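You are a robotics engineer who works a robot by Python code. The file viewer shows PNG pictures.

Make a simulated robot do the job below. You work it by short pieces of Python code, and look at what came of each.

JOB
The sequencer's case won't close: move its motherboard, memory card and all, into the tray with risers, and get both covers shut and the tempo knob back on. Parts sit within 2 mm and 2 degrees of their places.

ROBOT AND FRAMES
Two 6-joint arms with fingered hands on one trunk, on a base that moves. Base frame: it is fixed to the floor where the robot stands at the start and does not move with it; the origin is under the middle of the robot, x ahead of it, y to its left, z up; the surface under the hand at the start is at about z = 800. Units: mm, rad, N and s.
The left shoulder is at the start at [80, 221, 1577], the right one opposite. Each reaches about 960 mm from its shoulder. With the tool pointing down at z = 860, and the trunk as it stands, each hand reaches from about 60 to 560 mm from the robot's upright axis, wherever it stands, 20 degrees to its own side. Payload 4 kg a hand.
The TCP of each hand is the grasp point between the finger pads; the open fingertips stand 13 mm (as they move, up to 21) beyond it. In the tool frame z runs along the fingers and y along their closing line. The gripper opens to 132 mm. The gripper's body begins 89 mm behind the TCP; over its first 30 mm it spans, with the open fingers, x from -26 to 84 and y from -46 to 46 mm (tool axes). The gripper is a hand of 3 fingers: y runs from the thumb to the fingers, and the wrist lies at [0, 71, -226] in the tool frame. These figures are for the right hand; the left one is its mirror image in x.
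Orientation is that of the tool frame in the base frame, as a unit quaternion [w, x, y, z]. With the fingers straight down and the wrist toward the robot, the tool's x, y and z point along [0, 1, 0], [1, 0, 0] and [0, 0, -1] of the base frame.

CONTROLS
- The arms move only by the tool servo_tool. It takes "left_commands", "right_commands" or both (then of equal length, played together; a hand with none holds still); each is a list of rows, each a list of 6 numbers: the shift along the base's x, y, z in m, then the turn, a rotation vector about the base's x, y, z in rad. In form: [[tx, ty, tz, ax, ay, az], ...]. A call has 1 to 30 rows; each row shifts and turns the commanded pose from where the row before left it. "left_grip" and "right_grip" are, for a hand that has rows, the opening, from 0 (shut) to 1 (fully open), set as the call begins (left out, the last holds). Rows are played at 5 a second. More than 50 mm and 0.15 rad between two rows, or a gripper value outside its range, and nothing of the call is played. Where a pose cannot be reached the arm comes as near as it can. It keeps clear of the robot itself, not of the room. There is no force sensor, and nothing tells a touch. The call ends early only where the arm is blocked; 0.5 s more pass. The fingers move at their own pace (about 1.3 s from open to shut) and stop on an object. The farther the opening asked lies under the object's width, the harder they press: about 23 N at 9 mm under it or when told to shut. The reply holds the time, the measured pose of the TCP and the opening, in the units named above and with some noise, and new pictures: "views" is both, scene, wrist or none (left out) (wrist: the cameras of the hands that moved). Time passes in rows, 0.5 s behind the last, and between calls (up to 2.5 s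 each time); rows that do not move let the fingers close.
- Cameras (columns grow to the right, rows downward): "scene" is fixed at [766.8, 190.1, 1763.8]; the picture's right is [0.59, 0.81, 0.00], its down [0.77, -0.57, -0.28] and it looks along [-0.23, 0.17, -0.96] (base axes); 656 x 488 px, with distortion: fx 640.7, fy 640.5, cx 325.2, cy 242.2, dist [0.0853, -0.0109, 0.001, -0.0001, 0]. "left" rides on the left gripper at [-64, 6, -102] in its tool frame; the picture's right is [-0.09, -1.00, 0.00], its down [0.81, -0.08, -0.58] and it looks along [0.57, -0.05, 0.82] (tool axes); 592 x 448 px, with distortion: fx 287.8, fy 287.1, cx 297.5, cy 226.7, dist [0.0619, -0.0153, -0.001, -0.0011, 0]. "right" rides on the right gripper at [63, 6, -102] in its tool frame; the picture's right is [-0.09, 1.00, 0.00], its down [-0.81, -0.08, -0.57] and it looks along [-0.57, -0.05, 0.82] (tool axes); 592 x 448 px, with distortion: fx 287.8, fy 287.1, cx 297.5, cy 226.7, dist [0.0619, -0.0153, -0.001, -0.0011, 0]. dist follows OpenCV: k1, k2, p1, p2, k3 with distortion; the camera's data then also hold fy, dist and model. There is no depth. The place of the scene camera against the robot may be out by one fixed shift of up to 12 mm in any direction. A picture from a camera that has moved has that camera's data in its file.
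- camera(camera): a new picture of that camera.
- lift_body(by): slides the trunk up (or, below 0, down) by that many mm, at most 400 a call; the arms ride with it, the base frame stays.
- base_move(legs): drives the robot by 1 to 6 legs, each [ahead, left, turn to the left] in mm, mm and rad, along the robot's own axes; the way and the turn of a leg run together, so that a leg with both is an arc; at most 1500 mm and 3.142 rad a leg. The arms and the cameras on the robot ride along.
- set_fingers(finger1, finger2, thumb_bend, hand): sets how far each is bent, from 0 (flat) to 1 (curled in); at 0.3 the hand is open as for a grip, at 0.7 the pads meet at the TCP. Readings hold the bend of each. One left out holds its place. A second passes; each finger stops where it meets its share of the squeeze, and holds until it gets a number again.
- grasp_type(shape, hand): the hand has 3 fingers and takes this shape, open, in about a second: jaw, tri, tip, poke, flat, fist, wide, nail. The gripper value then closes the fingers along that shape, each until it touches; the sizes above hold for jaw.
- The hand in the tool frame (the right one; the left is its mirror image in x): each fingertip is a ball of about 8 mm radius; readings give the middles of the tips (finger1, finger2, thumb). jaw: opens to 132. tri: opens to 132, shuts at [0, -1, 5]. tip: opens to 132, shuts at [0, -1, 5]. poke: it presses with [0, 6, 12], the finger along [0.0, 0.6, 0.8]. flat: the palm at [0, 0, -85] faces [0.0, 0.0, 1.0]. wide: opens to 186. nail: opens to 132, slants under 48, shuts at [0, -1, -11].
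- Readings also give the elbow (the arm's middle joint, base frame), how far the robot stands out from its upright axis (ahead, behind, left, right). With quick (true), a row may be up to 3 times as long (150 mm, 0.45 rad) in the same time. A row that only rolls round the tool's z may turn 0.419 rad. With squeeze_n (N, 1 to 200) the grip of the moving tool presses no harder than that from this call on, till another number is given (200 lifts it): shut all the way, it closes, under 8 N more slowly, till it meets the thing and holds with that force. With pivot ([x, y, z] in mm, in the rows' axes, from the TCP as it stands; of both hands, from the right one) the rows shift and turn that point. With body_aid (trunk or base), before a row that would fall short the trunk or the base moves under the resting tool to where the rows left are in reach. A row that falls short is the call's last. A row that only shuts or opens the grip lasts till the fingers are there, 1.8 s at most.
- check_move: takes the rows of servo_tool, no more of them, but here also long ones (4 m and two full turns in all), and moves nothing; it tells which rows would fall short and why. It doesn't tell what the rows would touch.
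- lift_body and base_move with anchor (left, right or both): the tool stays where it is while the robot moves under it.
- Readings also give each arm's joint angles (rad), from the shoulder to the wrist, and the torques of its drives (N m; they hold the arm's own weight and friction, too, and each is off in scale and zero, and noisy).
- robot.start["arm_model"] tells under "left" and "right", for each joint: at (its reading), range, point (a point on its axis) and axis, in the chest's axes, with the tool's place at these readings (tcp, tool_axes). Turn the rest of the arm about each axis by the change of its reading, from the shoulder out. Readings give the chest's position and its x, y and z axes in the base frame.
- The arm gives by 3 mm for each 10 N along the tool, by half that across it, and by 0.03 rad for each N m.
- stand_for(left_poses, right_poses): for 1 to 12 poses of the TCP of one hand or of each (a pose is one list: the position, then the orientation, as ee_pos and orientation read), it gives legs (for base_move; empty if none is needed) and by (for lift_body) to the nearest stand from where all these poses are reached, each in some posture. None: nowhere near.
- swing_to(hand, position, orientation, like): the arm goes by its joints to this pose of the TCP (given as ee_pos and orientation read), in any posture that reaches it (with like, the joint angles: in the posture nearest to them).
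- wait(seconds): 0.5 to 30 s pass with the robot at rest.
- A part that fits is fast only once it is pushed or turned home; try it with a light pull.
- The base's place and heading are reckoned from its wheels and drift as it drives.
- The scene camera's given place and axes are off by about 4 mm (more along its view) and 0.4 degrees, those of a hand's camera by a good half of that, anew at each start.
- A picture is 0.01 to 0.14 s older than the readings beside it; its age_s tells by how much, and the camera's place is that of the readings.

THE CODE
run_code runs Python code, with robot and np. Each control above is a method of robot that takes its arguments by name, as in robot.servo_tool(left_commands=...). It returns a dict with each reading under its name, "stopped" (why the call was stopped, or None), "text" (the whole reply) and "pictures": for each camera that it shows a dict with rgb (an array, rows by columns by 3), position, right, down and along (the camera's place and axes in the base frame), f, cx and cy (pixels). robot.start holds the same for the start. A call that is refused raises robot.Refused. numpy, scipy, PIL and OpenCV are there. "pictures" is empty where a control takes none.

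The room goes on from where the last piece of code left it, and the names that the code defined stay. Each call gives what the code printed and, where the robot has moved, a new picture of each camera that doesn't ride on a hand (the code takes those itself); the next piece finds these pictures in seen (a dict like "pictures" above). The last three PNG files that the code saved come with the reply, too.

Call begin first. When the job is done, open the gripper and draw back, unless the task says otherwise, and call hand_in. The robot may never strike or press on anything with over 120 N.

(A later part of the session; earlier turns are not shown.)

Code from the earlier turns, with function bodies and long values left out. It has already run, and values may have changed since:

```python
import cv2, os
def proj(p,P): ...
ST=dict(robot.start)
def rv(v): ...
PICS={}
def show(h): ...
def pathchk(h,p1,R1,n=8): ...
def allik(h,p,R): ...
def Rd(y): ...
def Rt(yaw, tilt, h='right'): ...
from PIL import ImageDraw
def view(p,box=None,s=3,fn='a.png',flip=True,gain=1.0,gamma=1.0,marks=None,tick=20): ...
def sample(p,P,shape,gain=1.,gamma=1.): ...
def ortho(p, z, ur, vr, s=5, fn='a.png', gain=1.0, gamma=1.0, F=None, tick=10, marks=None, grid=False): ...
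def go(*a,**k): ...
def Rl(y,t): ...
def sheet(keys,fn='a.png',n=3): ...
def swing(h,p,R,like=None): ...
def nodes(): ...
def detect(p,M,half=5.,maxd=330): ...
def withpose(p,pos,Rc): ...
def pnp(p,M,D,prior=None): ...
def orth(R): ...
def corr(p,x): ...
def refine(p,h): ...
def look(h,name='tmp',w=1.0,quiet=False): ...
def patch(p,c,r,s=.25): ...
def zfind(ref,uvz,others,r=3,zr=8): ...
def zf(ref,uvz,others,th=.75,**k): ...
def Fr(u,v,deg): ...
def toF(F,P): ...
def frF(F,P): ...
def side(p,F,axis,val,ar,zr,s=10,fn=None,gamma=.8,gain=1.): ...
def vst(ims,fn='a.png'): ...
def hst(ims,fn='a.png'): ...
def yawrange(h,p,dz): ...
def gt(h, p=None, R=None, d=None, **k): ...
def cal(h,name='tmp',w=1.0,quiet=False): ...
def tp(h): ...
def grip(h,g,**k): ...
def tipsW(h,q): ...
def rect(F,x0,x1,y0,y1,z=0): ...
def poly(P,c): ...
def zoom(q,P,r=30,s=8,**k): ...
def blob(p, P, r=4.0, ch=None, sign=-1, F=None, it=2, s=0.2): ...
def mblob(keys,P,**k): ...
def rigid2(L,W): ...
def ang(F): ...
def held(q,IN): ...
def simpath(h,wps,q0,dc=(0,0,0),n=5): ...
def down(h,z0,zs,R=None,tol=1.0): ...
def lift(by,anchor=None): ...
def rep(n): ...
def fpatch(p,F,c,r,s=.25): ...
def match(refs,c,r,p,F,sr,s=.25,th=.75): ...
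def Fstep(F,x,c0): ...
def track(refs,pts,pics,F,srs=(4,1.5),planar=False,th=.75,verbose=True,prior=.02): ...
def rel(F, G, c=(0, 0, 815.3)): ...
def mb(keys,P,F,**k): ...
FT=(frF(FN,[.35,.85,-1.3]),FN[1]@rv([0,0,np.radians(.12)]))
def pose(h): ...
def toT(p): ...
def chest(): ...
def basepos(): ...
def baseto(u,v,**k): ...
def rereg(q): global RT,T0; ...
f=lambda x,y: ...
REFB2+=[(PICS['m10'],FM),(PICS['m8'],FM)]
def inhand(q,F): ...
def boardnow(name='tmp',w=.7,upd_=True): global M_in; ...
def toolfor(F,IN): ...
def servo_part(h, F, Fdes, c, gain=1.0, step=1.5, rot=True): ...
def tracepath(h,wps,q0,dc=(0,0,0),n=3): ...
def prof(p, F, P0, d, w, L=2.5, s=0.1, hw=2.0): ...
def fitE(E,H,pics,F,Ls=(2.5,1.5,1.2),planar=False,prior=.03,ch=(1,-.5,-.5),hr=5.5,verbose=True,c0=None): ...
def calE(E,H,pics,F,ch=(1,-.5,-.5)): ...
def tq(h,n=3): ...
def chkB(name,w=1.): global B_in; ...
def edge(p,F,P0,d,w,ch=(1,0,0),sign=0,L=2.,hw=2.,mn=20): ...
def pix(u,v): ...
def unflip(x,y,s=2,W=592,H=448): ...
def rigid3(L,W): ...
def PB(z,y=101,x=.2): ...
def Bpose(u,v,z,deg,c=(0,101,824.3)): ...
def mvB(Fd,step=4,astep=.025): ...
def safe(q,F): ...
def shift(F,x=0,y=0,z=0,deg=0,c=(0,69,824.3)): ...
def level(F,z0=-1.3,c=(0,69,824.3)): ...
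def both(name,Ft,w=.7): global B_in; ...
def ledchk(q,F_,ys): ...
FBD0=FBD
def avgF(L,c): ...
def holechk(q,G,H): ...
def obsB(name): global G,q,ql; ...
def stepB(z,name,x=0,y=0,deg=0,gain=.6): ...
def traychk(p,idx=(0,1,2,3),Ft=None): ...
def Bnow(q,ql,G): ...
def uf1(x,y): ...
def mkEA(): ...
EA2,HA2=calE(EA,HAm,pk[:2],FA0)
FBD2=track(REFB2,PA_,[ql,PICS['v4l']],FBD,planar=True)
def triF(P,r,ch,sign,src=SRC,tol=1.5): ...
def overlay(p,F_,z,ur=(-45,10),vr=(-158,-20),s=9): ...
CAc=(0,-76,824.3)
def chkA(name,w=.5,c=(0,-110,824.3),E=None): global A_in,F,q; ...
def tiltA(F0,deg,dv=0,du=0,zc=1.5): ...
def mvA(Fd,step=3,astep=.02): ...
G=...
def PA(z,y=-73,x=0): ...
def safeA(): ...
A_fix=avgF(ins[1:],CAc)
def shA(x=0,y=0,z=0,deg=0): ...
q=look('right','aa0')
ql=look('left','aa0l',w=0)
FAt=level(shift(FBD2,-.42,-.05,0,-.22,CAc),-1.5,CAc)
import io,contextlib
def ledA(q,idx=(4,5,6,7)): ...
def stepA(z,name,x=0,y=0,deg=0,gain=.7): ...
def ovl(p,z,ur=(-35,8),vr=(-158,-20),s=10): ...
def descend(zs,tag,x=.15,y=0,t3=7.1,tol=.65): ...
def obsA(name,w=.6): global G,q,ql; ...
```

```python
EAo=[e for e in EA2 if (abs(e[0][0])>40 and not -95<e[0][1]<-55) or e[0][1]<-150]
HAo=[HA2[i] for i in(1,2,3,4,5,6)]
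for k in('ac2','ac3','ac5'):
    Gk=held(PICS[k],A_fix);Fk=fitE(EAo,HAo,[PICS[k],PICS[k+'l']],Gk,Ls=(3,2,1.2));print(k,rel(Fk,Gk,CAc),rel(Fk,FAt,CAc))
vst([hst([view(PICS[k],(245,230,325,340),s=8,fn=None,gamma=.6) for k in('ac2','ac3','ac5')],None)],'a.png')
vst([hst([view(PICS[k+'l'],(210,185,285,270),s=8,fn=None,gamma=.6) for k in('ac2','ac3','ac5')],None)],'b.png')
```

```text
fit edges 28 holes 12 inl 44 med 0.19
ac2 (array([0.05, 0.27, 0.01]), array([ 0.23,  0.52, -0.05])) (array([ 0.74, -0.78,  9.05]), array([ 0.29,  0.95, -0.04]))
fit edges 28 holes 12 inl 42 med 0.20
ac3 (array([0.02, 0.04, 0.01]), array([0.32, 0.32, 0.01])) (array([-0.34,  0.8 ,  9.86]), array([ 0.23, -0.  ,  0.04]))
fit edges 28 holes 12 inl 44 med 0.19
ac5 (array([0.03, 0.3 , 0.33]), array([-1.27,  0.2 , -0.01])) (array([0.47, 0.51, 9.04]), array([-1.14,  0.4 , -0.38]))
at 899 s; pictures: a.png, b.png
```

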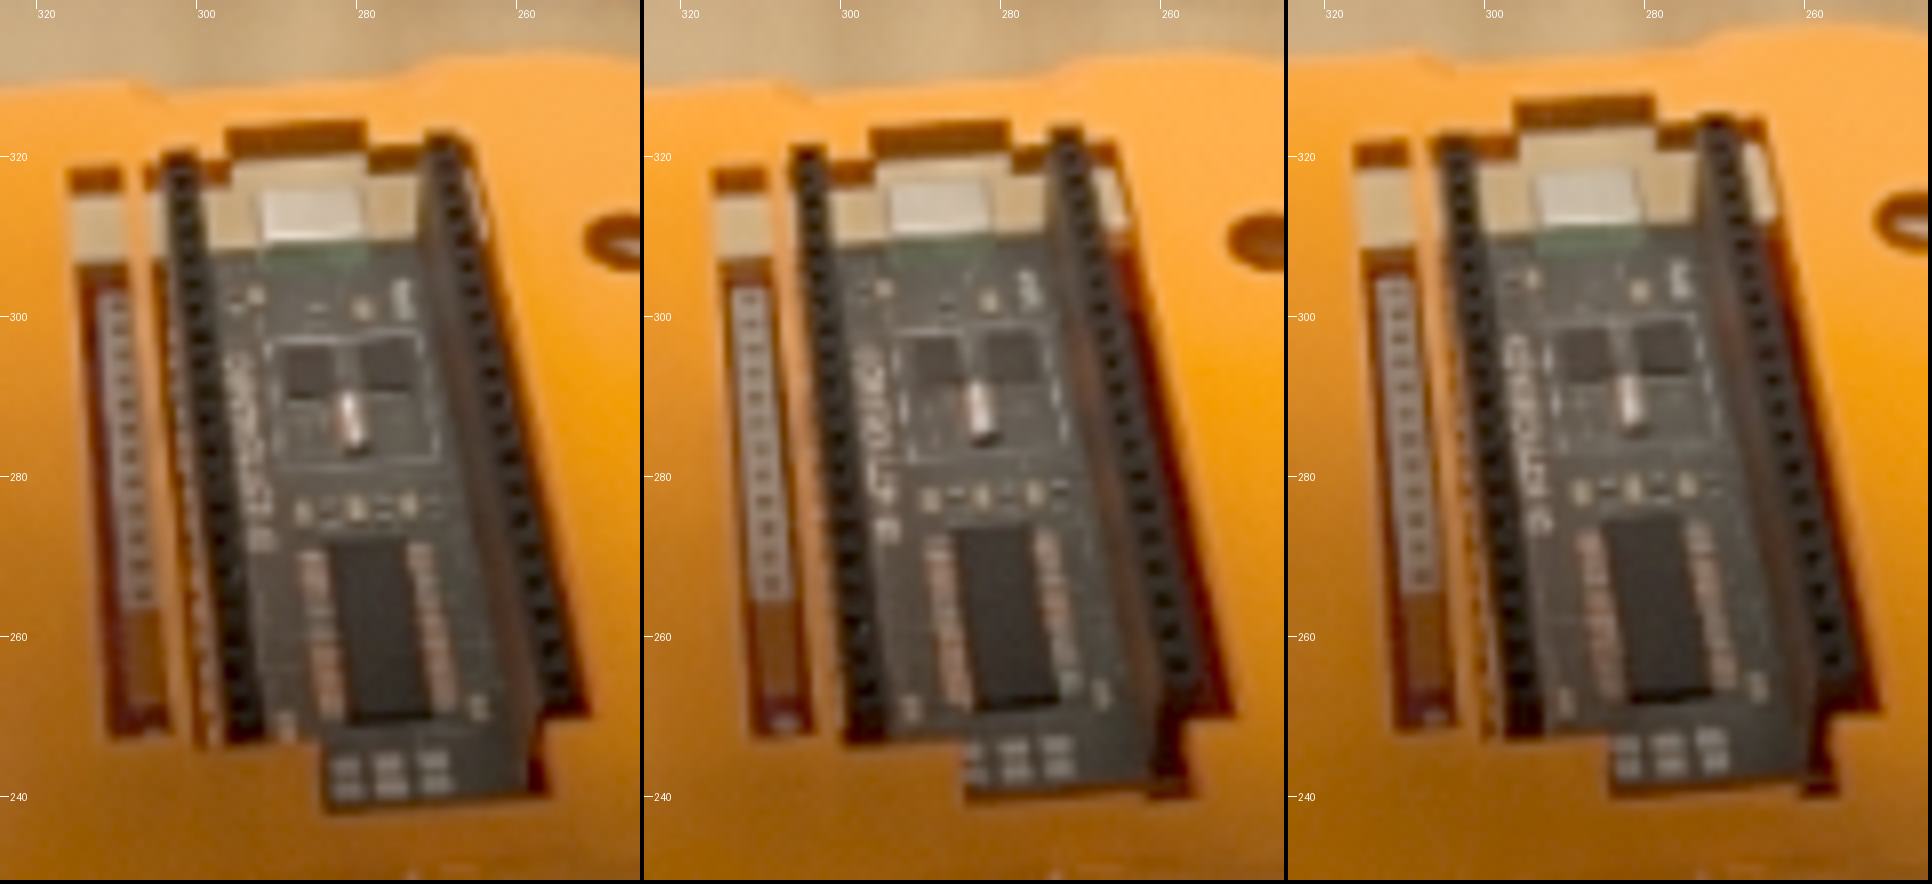

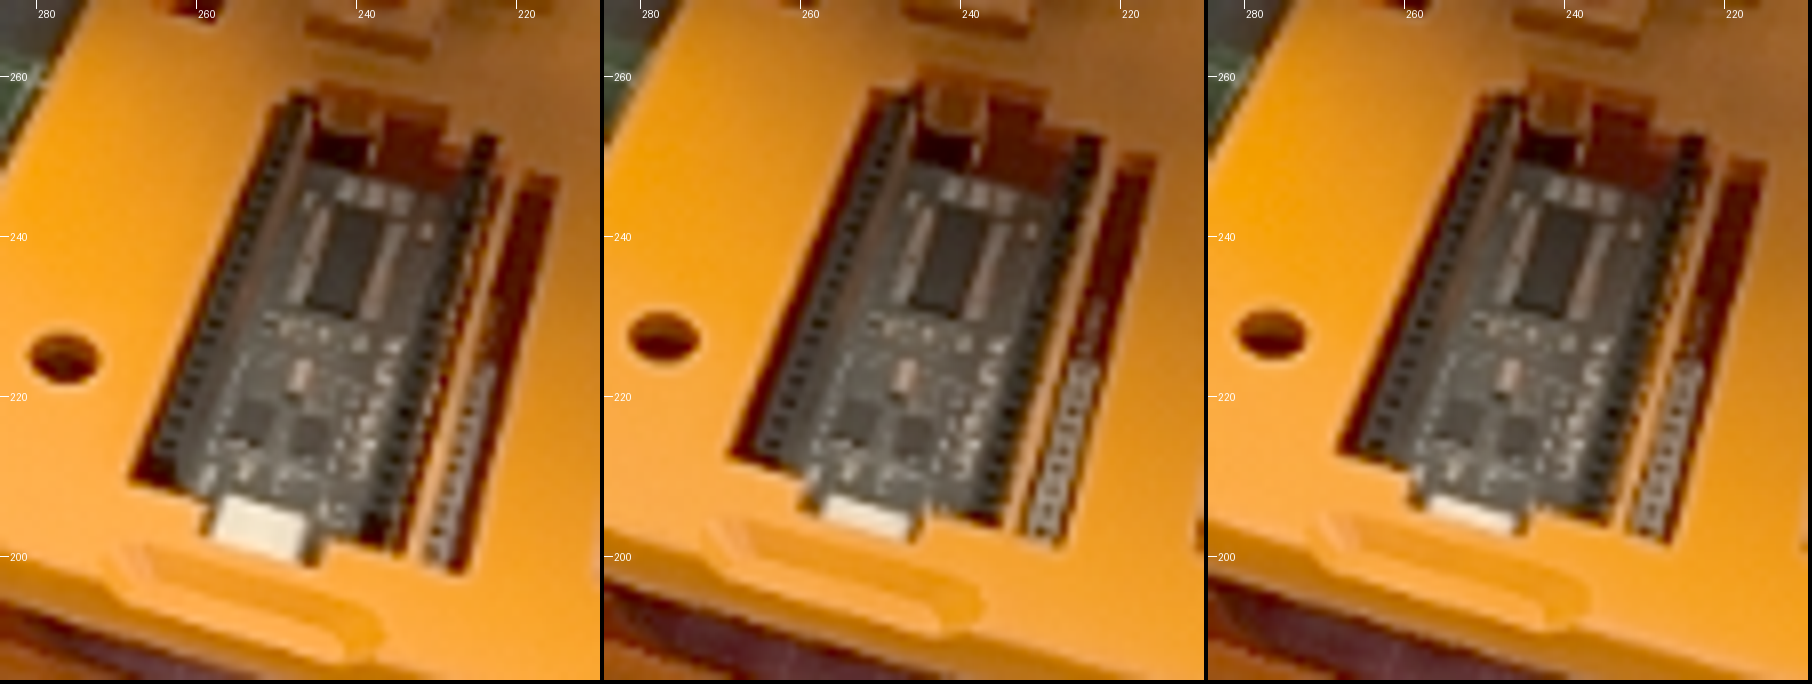

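```python
def fitA(show=True):
    Fk=fitE(EAo,HAo,[q,ql],G,Ls=(3,2,1.2),verbose=False)
    if show: print('     fit',rel(Fk,FAt,CAc),'vs hand',rel(Fk,G,CAc))
    return Fk
stepA(9.0,'ad0',x=.6,y=-.55,gain=1.);Fk=fitA()
hst([view(q,(245,230,325,340),s=8,fn=None,gamma=.6),view(ql,(210,185,285,270),s=8,fn=None,gamma=.6)],'a.png')
```

```text
ad0 n 25 (array([ 0.14, -0.  ,  9.04]), array([-0.25, -0.2 ,  0.13])) tq [-2.09, 9.39, 0.25, 7.02, -0.47, 0.32, 0.18] k [[-0.64, -2.03]] [[-0.45, 2.27]] led [[0.06, -0.02], [0.19, 0.19], [0.26, 0.16]]
     fit (array([0.18, 0.2 , 9.3 ]), array([-1.54, -0.  ,  0.11])) vs hand (array([0.05, 0.2 , 0.26]), array([-1.29,  0.2 , -0.02]))
at 901 s; pictures: scene, a.png
```

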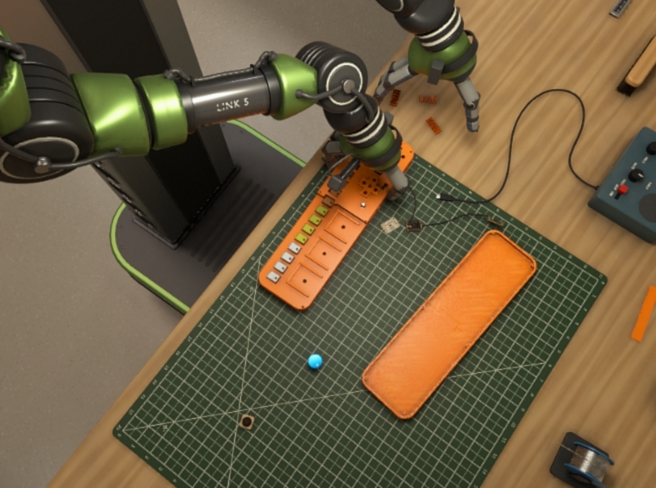

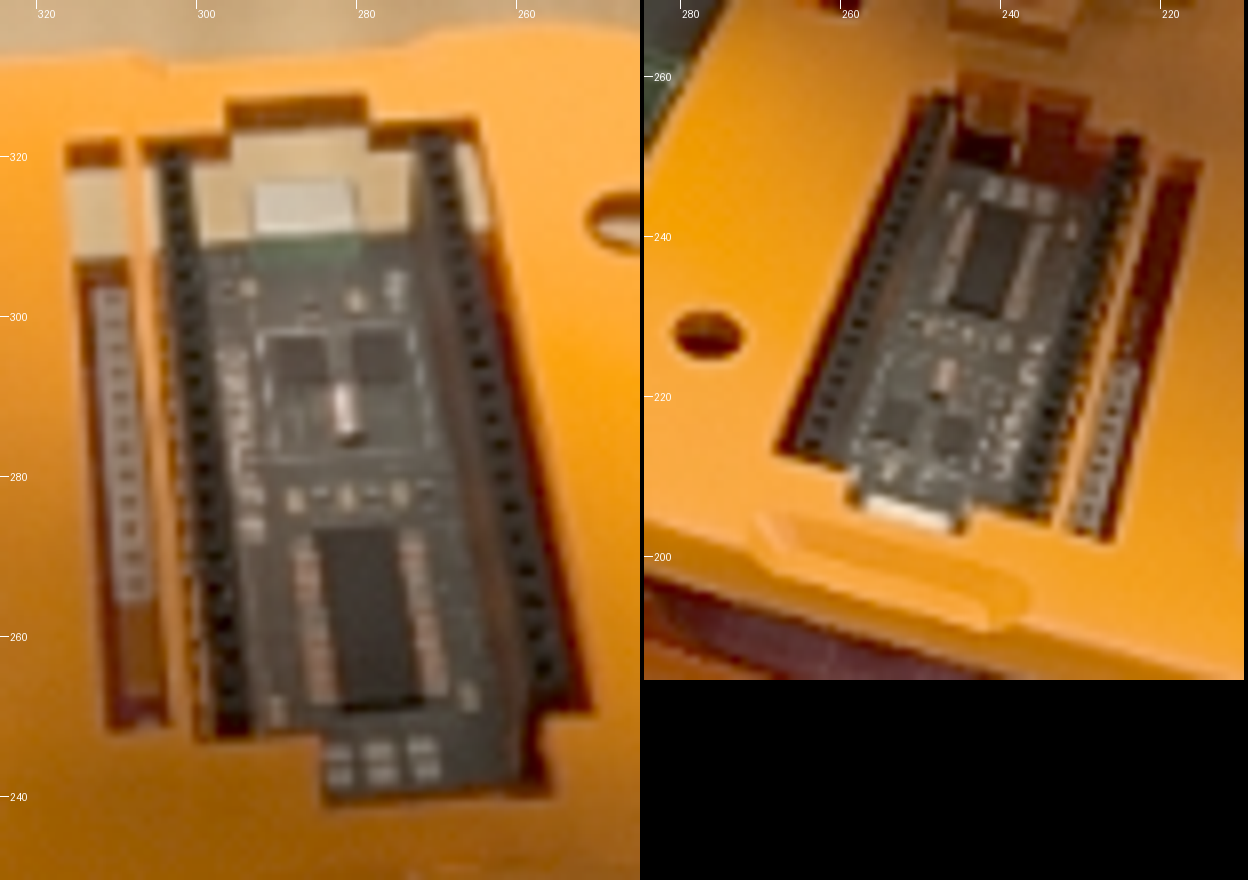

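```python
Gn=Fstep(G,np.array([0,.08,.28,np.radians(-1.55)*100,np.radians(-.2)*100,0]),np.array(CAc))
A_old=A_fix;A_fix=inhand(q,Gn);G=Gn;print(rel(G,FAt,CAc),holechk(q,G,[HA2[1]]),holechk(ql,G,[HA2[1]]))
src=[(PICS['p0'],FBD0),(PICS['u0l'],FBD0),(PICS['w3l'],FBD2),REFB2[4],REFB2[5],(PICS['ad0'],FBD2),(PICS['ad0l'],FBD2)]
print(triF((-11.8,-123,830),3,(.3,.3,.3),1,src,tol=3))
ims=[ortho(p,829.5,(-27,5),(-153,-84),s=13,fn=None,F=F_,tick=2,gamma=.6) for p,F_ in src[:6]]
vst([hst(ims[i:i+2],None) for i in(0,2,4)],'a.png')
```

```text
(array([0.13, 0.08, 9.32]), array([-1.8 , -0.4 ,  0.13])) [[-0.01, 0.02]] [[-0.04, 0.43]]
(array([ -13.  , -125.28,  828.95]), [[-13.0, -125.2], [-12.8, -125.5], [-12.9, -125.7], [-13.0, -125.3], [-13.1, -125.3], [-12.6, -124.1]])
at 901 s; pictures: a.png
```

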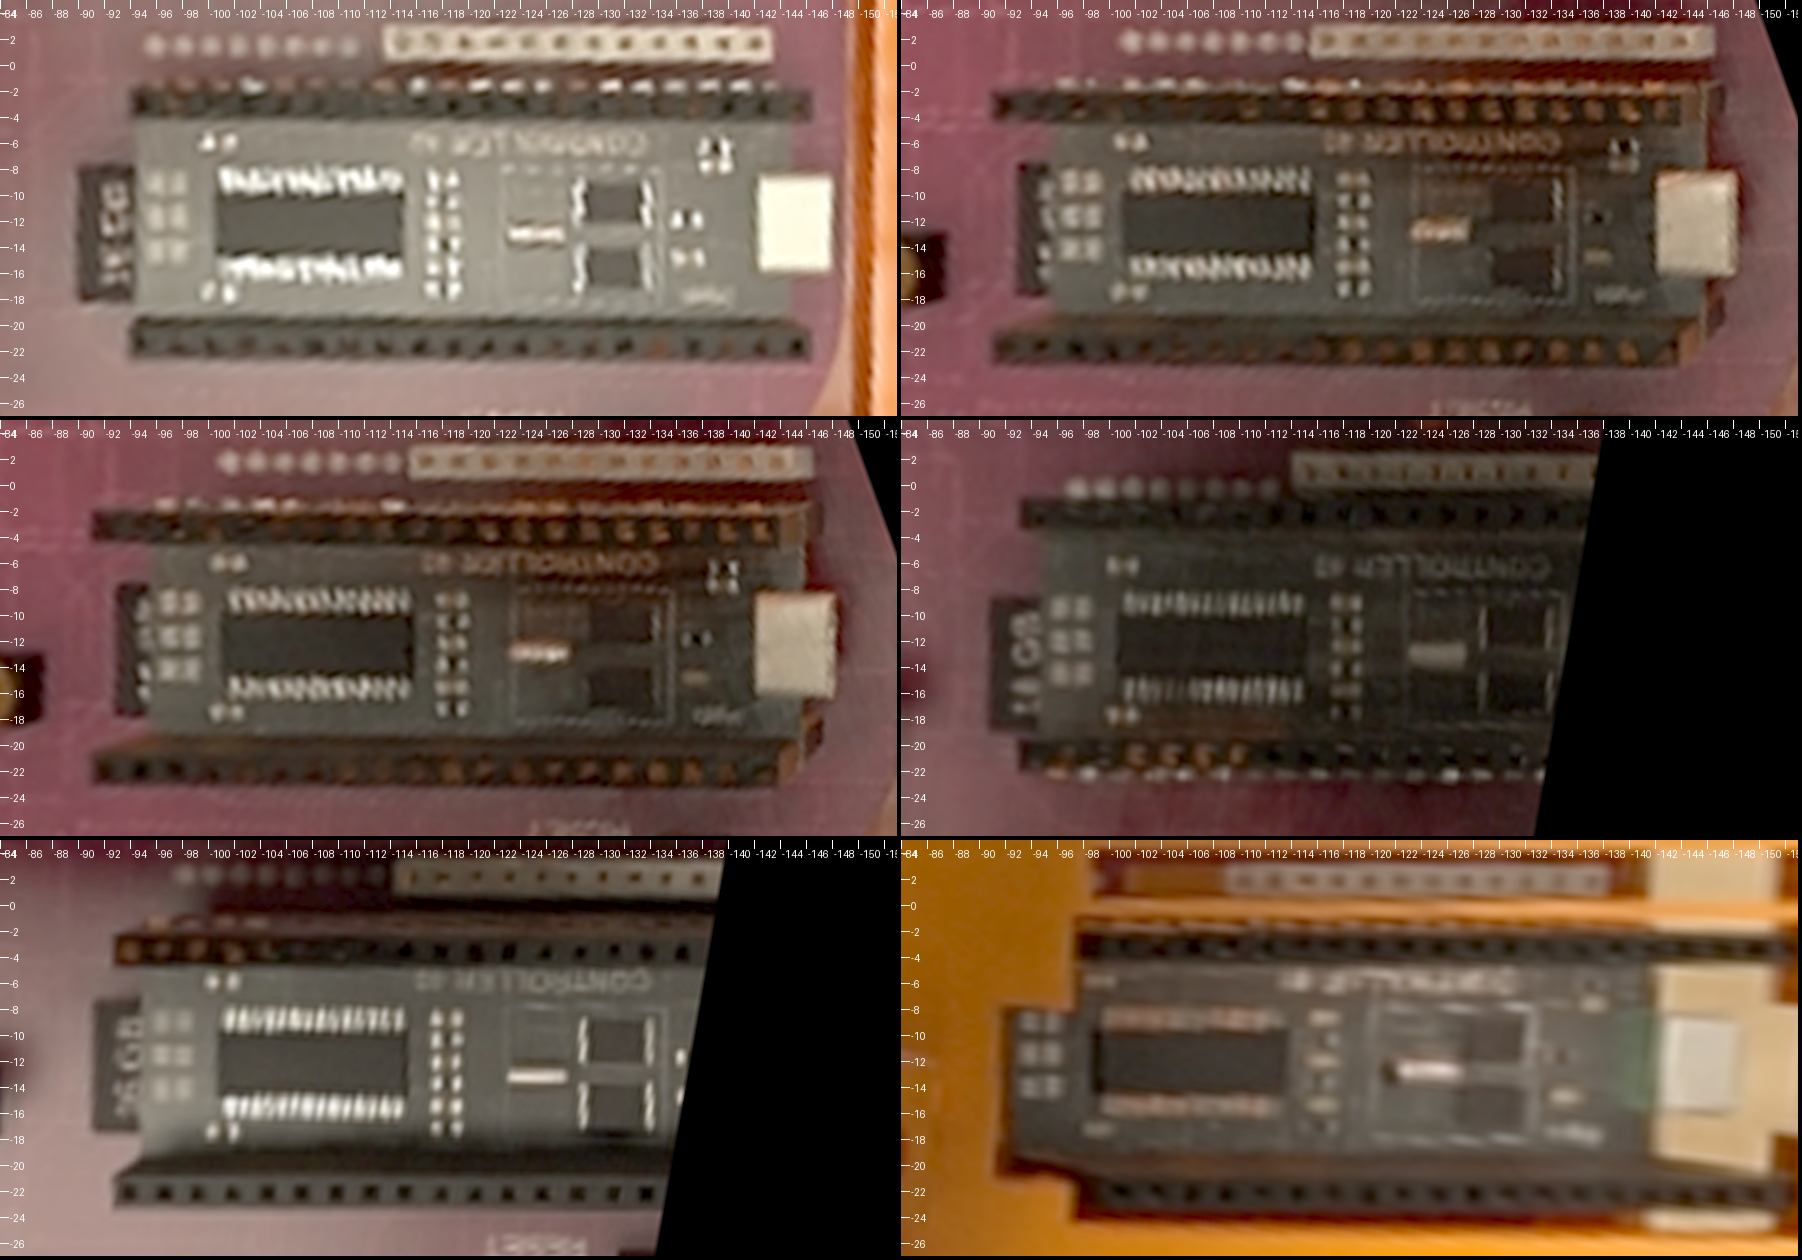

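```python
FAt=shA(.2,-.1,0,.15);print(rel(FAt,FT,CAc))
stepA(9.5,'ae0',gain=.9)
for i in range(3):
    r=rel(G,FAt,CAc)
    if np.abs(r[0][:2]).max()<.4 and abs(r[1][0])<.35: break
    stepA(9.,'ae%d'%(i+1),gain=.6)
Fk=fitA()
```

```text
(array([-0.27, -0.07, -0.2 ]), array([0.  , 0.  , 0.05]))
ae0 n 24 (array([ 0.39, -0.33,  8.81]), array([-0.12,  0.01, -0.03])) tq [-2.15, 9.83, 0.27, 6.7, -0.48, 0.28, 0.18] k [[-0.04, 0.29]] [[-0.03, 0.6]] led [[0.18, 0.15], [0.19, 0.14], [0.27, 0.11]]
     fit (array([ 0.43, -0.09,  8.9 ]), array([ 0.22,  0.45, -0.03])) vs hand (array([0.04, 0.25, 0.09]), array([0.34, 0.45, 0.01]))
at 903 s; pictures: scene
```

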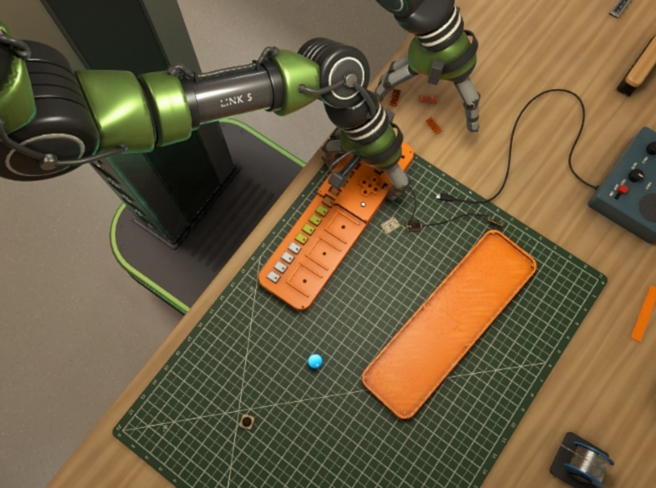

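```python
def inshift(qa,qb,pts=((-37.6,-147.5,824.3,3),(41.46,-14.06,824.2,2.6),(-15,-45,826,3),(24,-145,824.3,3))):
    # image shift of cover marks in the right camera (px)
    o=[]
    for P in pts[:2]:
        uv=np.round(proj(qa,frF(held(qa,A_fix),P[:3]))[0]).astype(int);r=6;s=4
        a=qa['rgb'][max(uv[1]-r,0):uv[1]+r+1,uv[0]-r:uv[0]+r+1].astype(np.float32);b=qb['rgb'][max(uv[1]-r-s,0):uv[1]+r+s+1,uv[0]-r-s:uv[0]+r+s+1].astype(np.float32)
        a=cv2.resize(a,None,fx=5,fy=5,interpolation=cv2.INTER_CUBIC);b=cv2.resize(b,None,fx=5,fy=5,interpolation=cv2.INTER_CUBIC)
        m=cv2.matchTemplate(b,a,cv2.TM_CCOEFF_NORMED);i,j=np.unravel_index(m.argmax(),m.shape)
        o.append([round(j/5-s,1),round(i/5-(max(uv[1]-r,0)-max(uv[1]-r-s,0)),1)])
    return o
QREF=q
def obsA(name,w=.6):
    global q,ql,G,LO,SH
    q=cal('right',name,w=w,quiet=True);ql=look('left',name+'l',w=0,quiet=True);G=held(q,A_fix)
    l=[x for x in ledA(q,(4,5,6)) if x is not None];LO=np.median(l,0);SH=inshift(QREF,q)
    r=rel(G,FAt,CAc)
    print(name,'n',q['n'],'err',r[0]-np.r_[LO,0],r[1],'led',LO,'shift',SH,'tq',ST['right_joint torques'])
def errA():
    r=rel(G,FAt,CAc);return r[0]-np.r_[LO,0],r[1]
def stepA(z,name,x=0,y=0,deg=0,gain=.5,rg=.3):
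    r=rel(G,FAt,CAc);e,w=errA();Fd=shA(r[0][0]+(x-e[0])*gain,r[0][1]+(y-e[1])*gain,z)
    w=np.radians(r[1]+(np.array([0,0,deg])-r[1])*rg);R=FAt[1]@rv(w);Fd=(frF(Fd,CAc)-R@np.array(CAc),R)
    with contextlib.redirect_stdout(io.StringIO()): servo_part('right',G,Fd,CAc,step=.5)
    obsA(name)
obsA('af0')
for i in range(1,8):
    e,w=errA()
    ok=np.abs(e[:2]).max()<.5
    if max(abs(s[1]) for s in SH)>.7: print('shifted');break
    if e[2]<5: break
    stepA(e[2]-(1. if ok or e[2]>8.2 else 0),'af%d'%i)
view(q,(130,0,440,350),s=3,fn='a.png')
```

```text
af0 n 24 err [ 0.23 -0.41  8.8 ] [-0.13  0.   -0.03] led [0.19 0.11] shift [[np.float64(0.0), np.float64(0.0)], [np.float64(0.0), np.float64(0.0)]] tq [-1.97, 9.77, 0.45, 6.79, -0.45, 0.28, 0.15]
af1 n 22 err [0.05 0.73 7.73] [-0.16 -0.03 -0.  ] led [0.12 0.12] shift [[np.float64(0.0), np.float64(0.0)], [np.float64(0.0), np.float64(0.0)]] tq [-2.17, 9.99, 0.22, 6.54, -0.45, 0.25, 0.19]
af2 n 22 err [0.01 0.64 7.78] [-0.17 -0.02 -0.01] led [0.11 0.15] shift [[np.float64(0.0), np.float64(0.0)], [np.float64(0.0), np.float64(0.0)]] tq [-2.25, 9.81, -0.12, 6.87, -0.46, 0.29, 0.16]
af3 n 23 err [-1.12 -0.42  7.43] [-0.17 -0.05 -0.02] led [0.18 0.12] shift [[np.float64(0.0), np.float64(0.0)], [np.float64(0.0), np.float64(0.0)]] tq [-2.21, 9.77, 0.1, 6.98, -0.48, 0.29, 0.14]
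af4 n 21 err [-0.18 -0.82  7.23] [-0.09 -0.01 -0.06] led [0.22 0.03] shift [[np.float64(0.0), np.float64(0.0)], [np.float64(0.0), np.float64(0.0)]] tq [-1.86, 9.67, 0.15, 6.94, -0.44, 0.27, 0.15]
af5 n 24 err [ 0.11 -0.67  8.12] [-0.12 -0.02 -0.03] led [0.16 0.08] shift [[np.float64(0.0), np.float64(0.0)], [np.float64(0.0), np.float64(0.0)]] tq [-1.99, 9.99, 0.04, 6.83, -0.48, 0.31, 0.18]
af6 n 24 err [-0.08  0.38  7.98] [ 0.29  0.2  -0.01] led [0.12 0.1 ] shift [[np.float64(0.2), np.float64(-0.4)], [np.float64(0.4), np.float64(0.0)]] tq [-2.21, 9.8, 0.34, 6.99, -0.43, 0.28, 0.15]
af7 n 24 err [-0.26 -0.93  7.23] [ 0.31  0.21 -0.04] led [0.19 0.12] shift [[np.float64(0.6), np.float64(-3.8)], [np.float64(2.4), np.float64(0.4)]] tq [-2.18, 9.8, 0.29, 6.89, -0.45, 0.31, 0.16]
at 913 s; pictures: scene, a.png
```

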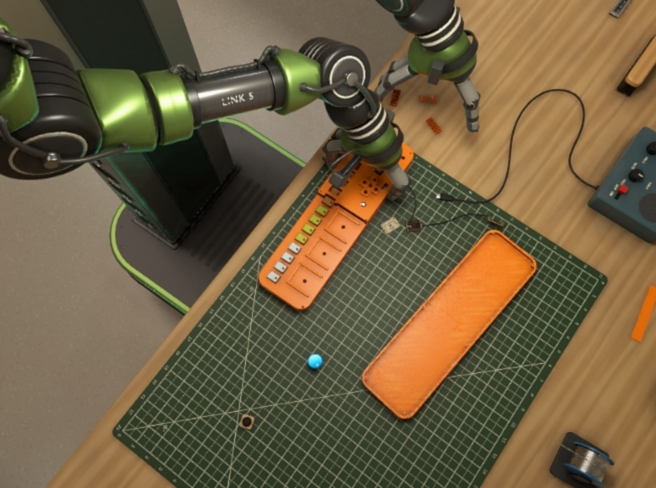

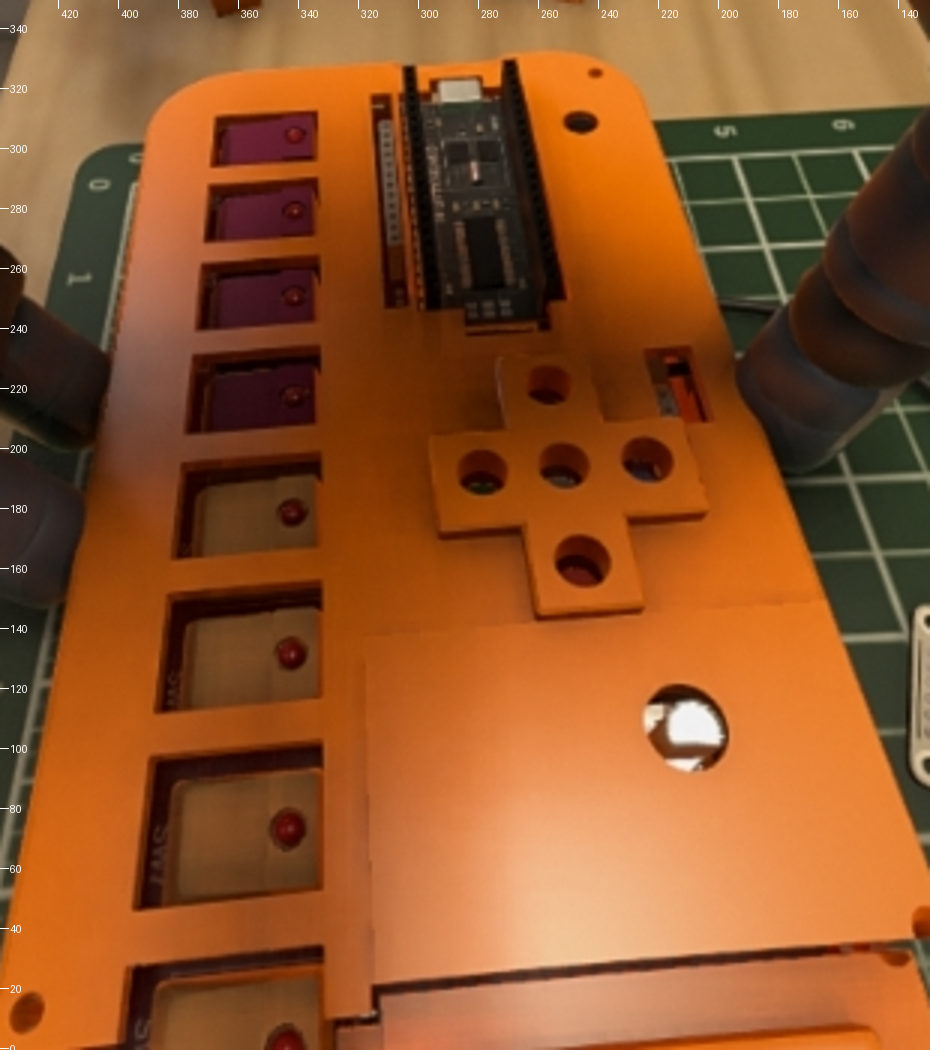

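```python
Fk=fitA();print(rel(Fk,held(q,A_old),CAc))
print(ST['right_fingertips'],ST['right_grip_width'])
hst([view(q,(245,225,325,340),s=7,fn=None,gamma=.6),view(ql,(150,160,300,310),s=6,fn=None,gamma=.8)],'a.png')
```

```text
fit (array([ 0.03, -0.71,  7.03]), array([ 2.51,  0.9 , -0.1 ])) vs hand (array([ 0.1,  0.1, -0.2]), array([ 2.19,  0.69, -0.06]))
(array([0.1 , 0.18, 0.08]), array([ 0.64,  0.49, -0.06]))
[[10.8, 51.8, 5.3], [-11.2, 50.3, 5.1], [0.3, -51.6, 3.7]] 84.4
at 913 s; pictures: a.png
```

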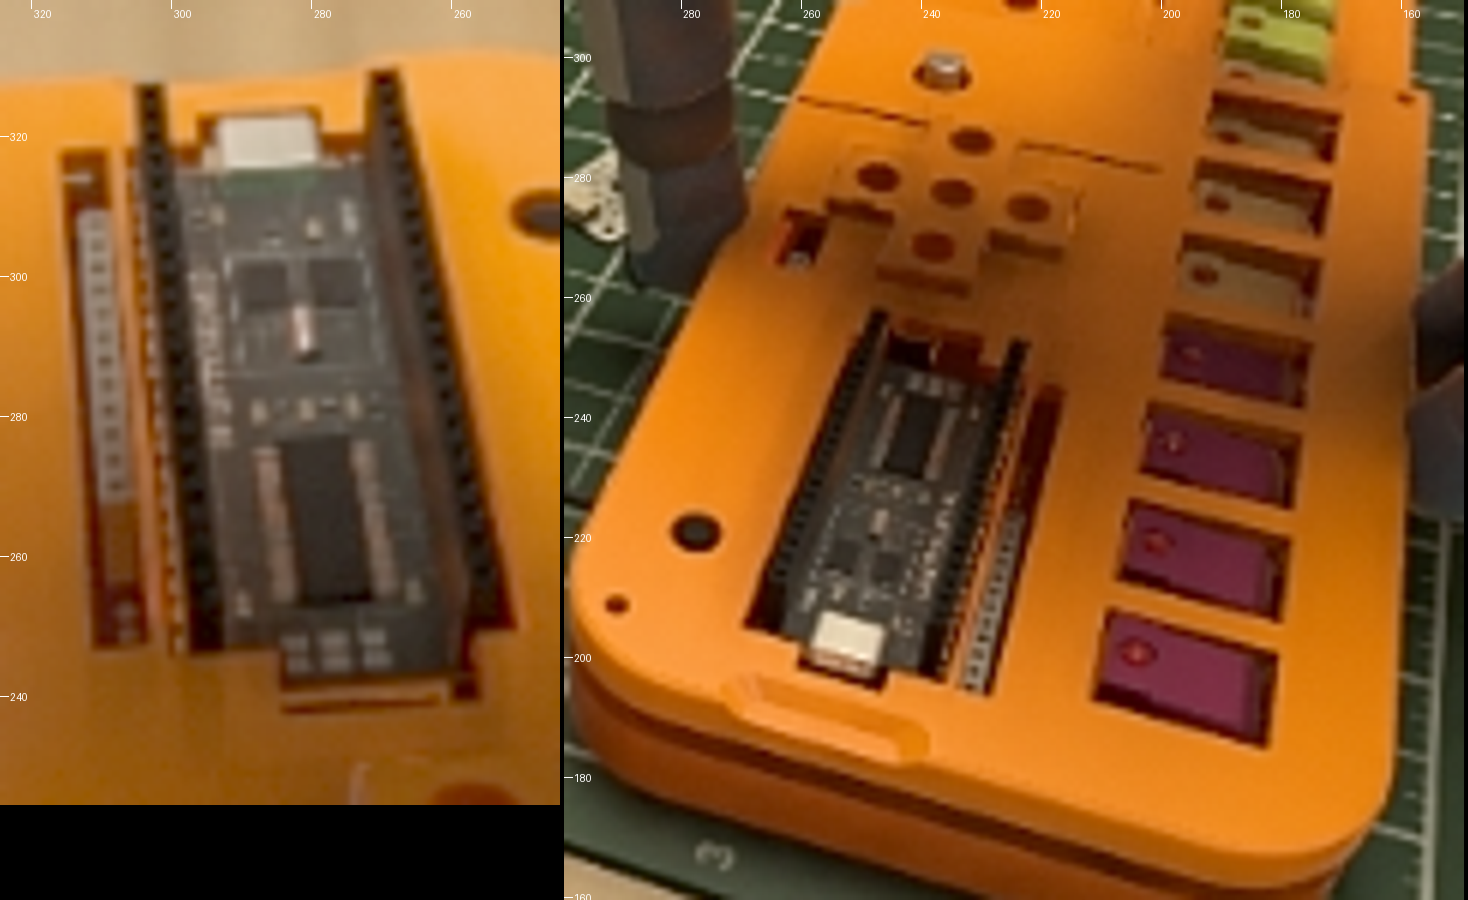

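```python
def refit():
    global A_fix,G,QREF
    Fk=fitA(False);r=rel(Fk,G,CAc)
    # remove the fit's known bias
    x=np.r_[r[0]-[.04,.18,.05],np.radians(r[1]-[.3,.42,0])*100];x[4]*=.5
    G=Fstep(G,x,np.array(CAc));A_fix=inhand(q,G);QREF=q;print('   refit',np.round(x[:3],2),np.round(np.degrees(x[3:]/100),2),'err',errA())
refit()
def stepP(z,pitch,name,x=0,y=0,gain=.5):
    r=rel(G,FAt,CAc);e,w=errA();Fd=shA(r[0][0]+(x-e[0])*gain,r[0][1]+(y-e[1])*gain,z)
    w=np.radians([pitch,r[1][1]*.7,r[1][2]*.7]);R=FAt[1]@rv(w);Fd=(frF(Fd,CAc)-R@np.array(CAc),R)
    with contextlib.redirect_stdout(io.StringIO()): servo_part('right',G,Fd,CAc,step=.5)
    obsA(name)
    if max(abs(s[1]) for s in SH)>.5: refit()
stepP(6.6,1.6,'ag0',gain=.5)
view(q,(130,0,440,350),s=3,fn='a.png')
```

```text
refit [ 0.06 -0.08 -0.25] [ 1.89  0.14 -0.06] err (array([-0.2 , -1.01,  6.98]), array([ 2.21,  0.34, -0.1 ]))
ag0 n 22 err [0.11 0.59 7.1 ] [1.23 0.16 0.27] led [ 0.41 -0.16] shift [[np.float64(0.0), np.float64(0.2)], [np.float64(-0.2), np.float64(0.2)]] tq [-2.16, 9.56, 0.24, 6.75, -0.43, 0.26, 0.15]
at 914 s; pictures: scene, a.png
```

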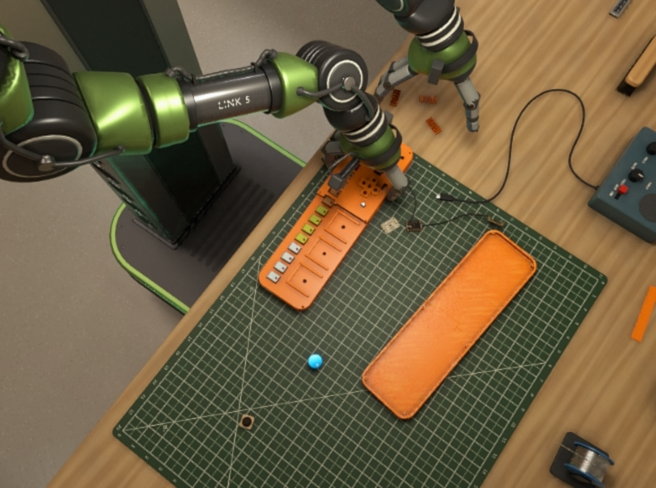

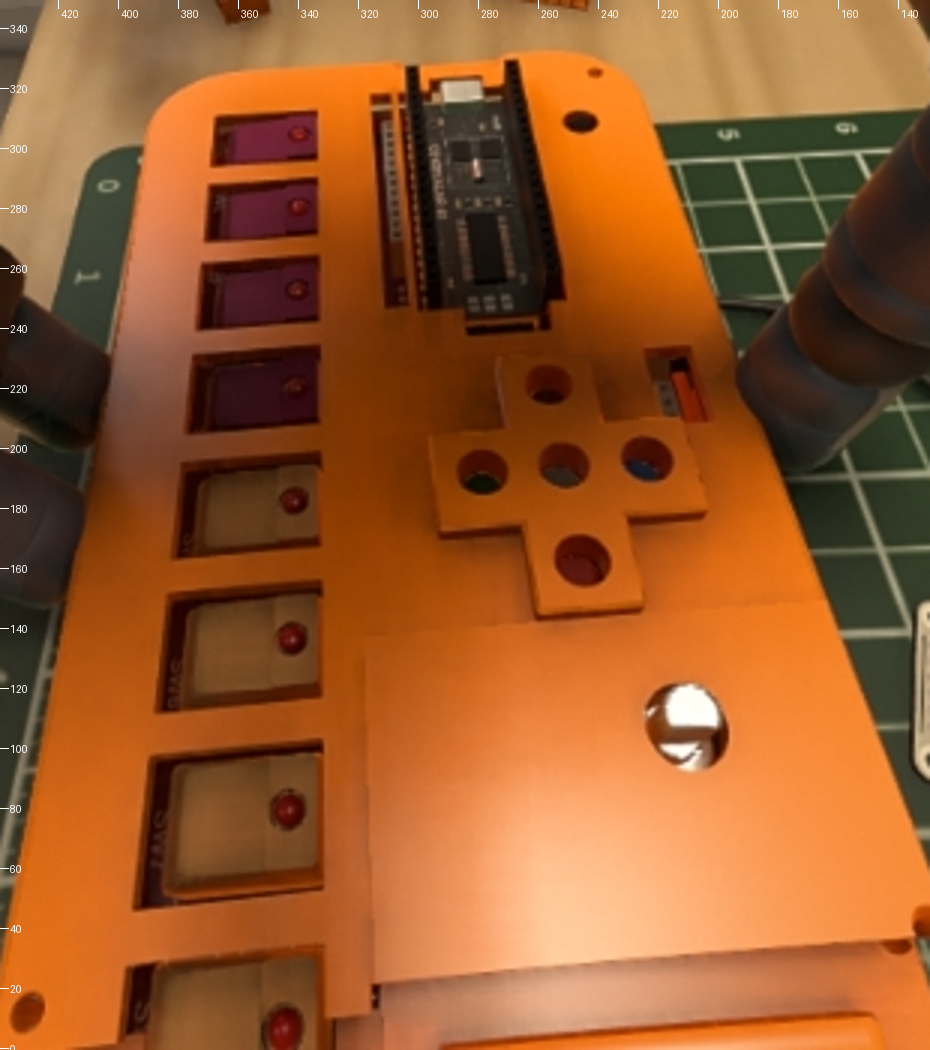

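```python
stepP(6.3,.8,'ag1',gain=.25)
e,w=errA()
if np.abs(e[:2]).max()<.6: stepP(e[2]-1,.4,'ag2',gain=.2)
view(q,(130,0,440,350),s=3,fn='a.png')
```

```text
ag1 n 22 err [ 0.2  -0.5   6.03] [1.24 0.18 0.28] led [ 0.59 -0.08] shift [[np.float64(0.0), np.float64(0.2)], [np.float64(-0.2), np.float64(0.2)]] tq [-2.18, 9.67, 0.22, 7.04, -0.41, 0.29, 0.16]
ag2 n 22 err [-0.1   0.36  4.63] [0.24 0.   0.26] led [ 0.61 -0.04] shift [[np.float64(0.0), np.float64(0.0)], [np.float64(-0.2), np.float64(0.2)]] tq [-2.15, 9.83, 0.25, 6.83, -0.45, 0.25, 0.19]
at 917 s; pictures: scene, a.png
```

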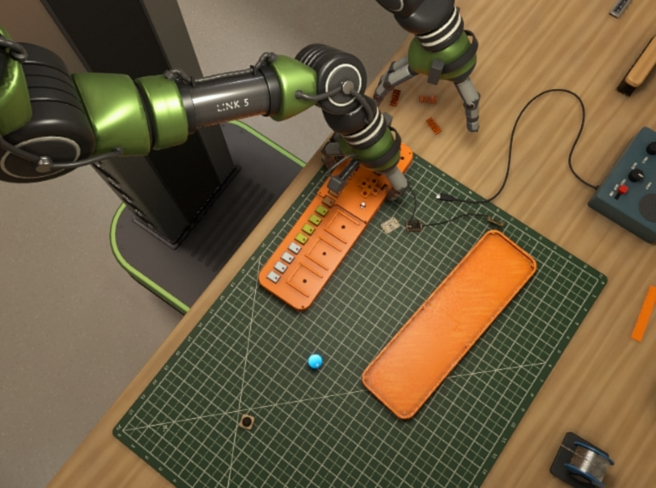

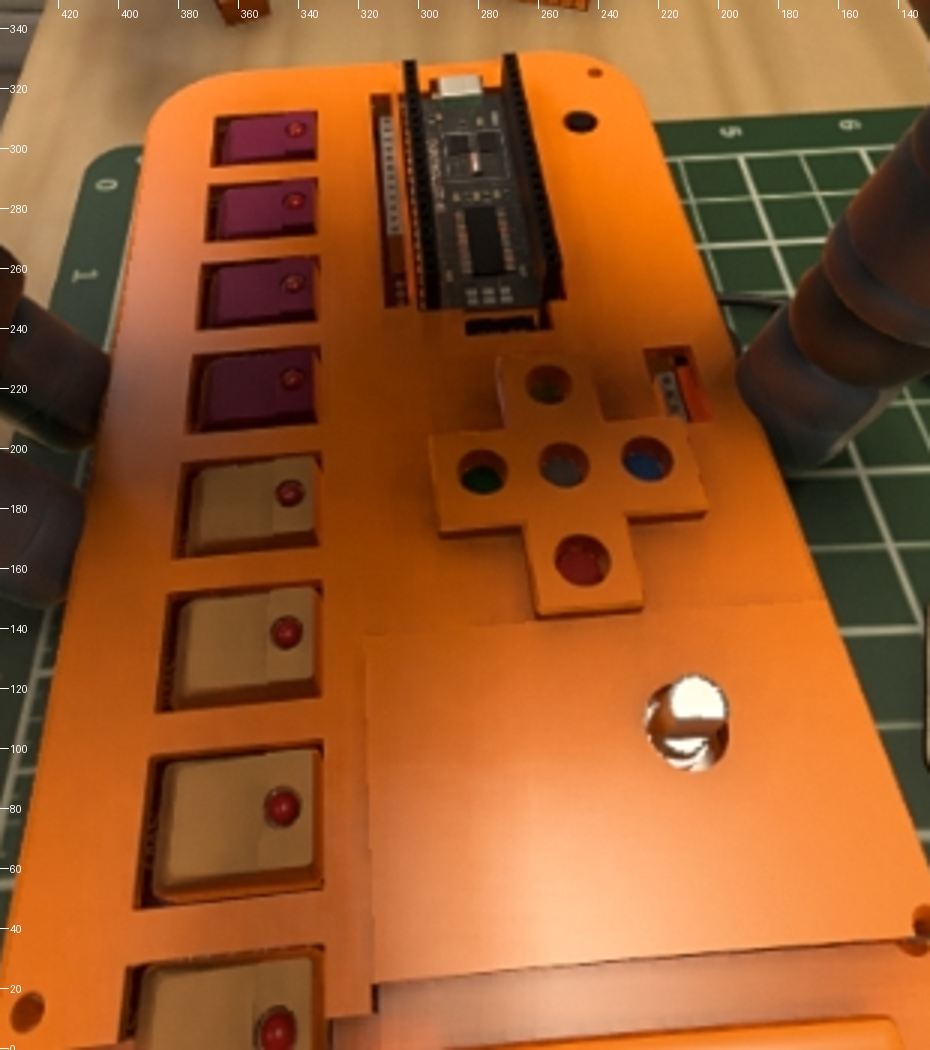

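```python
stepP(3.2,.1,'ag3',x=-.2,y=0,gain=.25)
stepP(1.8,0,'ag4',x=-.2,y=0,gain=.25)
hst([view(ql,(140,130,340,330),s=4,fn=None),view(q,(130,0,440,350),s=3,fn=None)],'a.png')
```

```text
ag3 n 21 err [0.14 0.39 3.69] [0.27 0.03 0.25] led [ 0.63 -0.02] shift [[np.float64(0.0), np.float64(0.2)], [np.float64(-0.4), np.float64(0.2)]] tq [-1.97, 9.53, 0.16, 6.69, -0.41, 0.27, 0.14]
ag4 n 20 err [0.2  0.25 1.71] [-0.13 -0.23 -0.24] led [0.79 0.13] shift [[np.float64(0.0), np.float64(-0.2)], [np.float64(-0.4), np.float64(0.4)]] tq [-2.1, 8.75, 0.13, 6.42, -0.27, 0.2, 0.17]
at 920 s; pictures: scene, a.png
```

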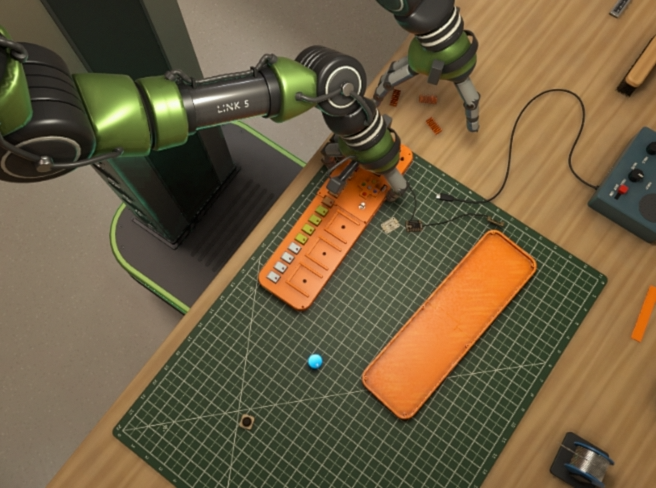

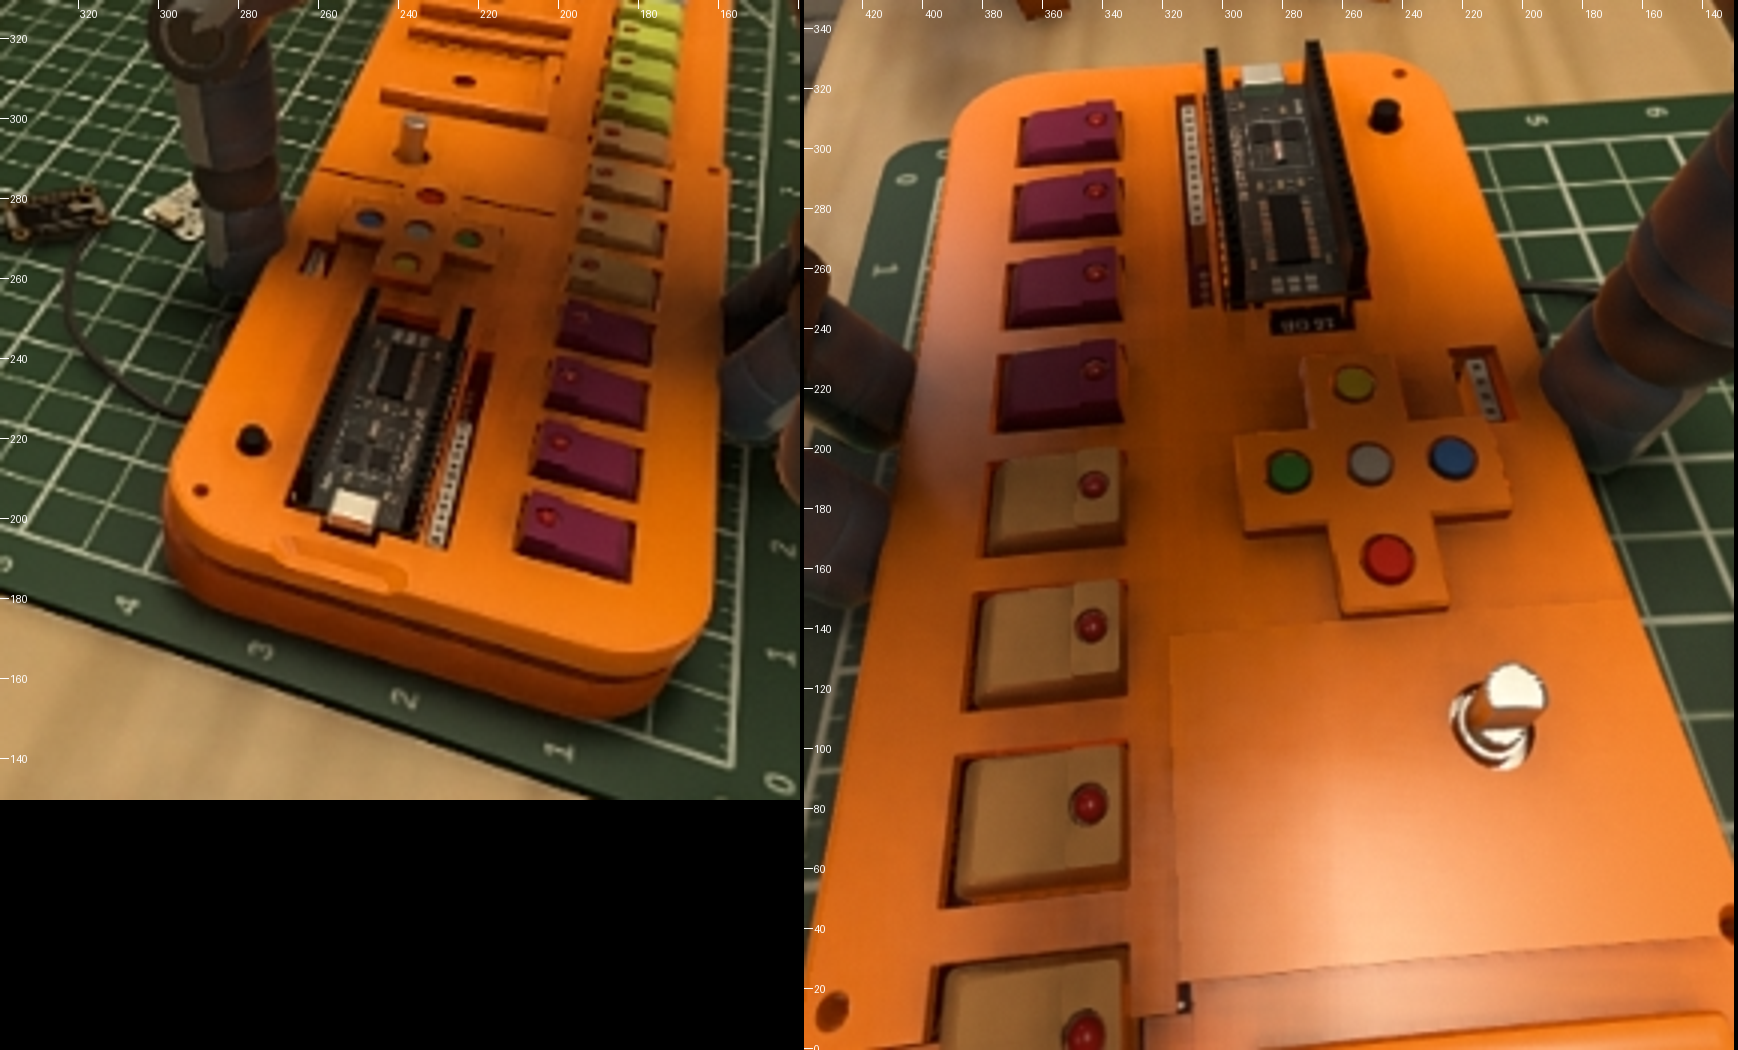

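```python
print(rel(G,FT,CAc),traychk(ql,(2,3)))
stepP(1.0,0,'ag5',x=-.7,y=0,gain=.6);print(rel(G,FT,CAc));Fk=fitA()
hst([view(ql,(140,130,340,330),s=4,fn=None),view(q,(130,0,440,350),s=3,fn=None)],'a.png')
```

```text
(array([0.72, 0.3 , 1.51]), array([-0.13, -0.23, -0.19])) [None, [2.39, -3.43]]
ag5 n 19 err [-0.92 -0.53  0.01] [-0.11 -0.33 -0.26] led [0.18 0.07] shift [[np.float64(0.2), np.float64(-0.2)], [np.float64(0.6), np.float64(0.2)]] tq [-1.83, 10.41, 0.18, 6.87, -0.46, 0.46, 0.19]
(array([-1.02, -0.53, -0.19]), array([-0.11, -0.33, -0.21]))
     fit (array([-0.55, -0.41, -0.22]), array([ 0.22,  0.12, -0.29])) vs hand (array([ 0.19,  0.05, -0.23]), array([ 0.33,  0.45, -0.03]))
at 921 s; pictures: scene, a.png
```

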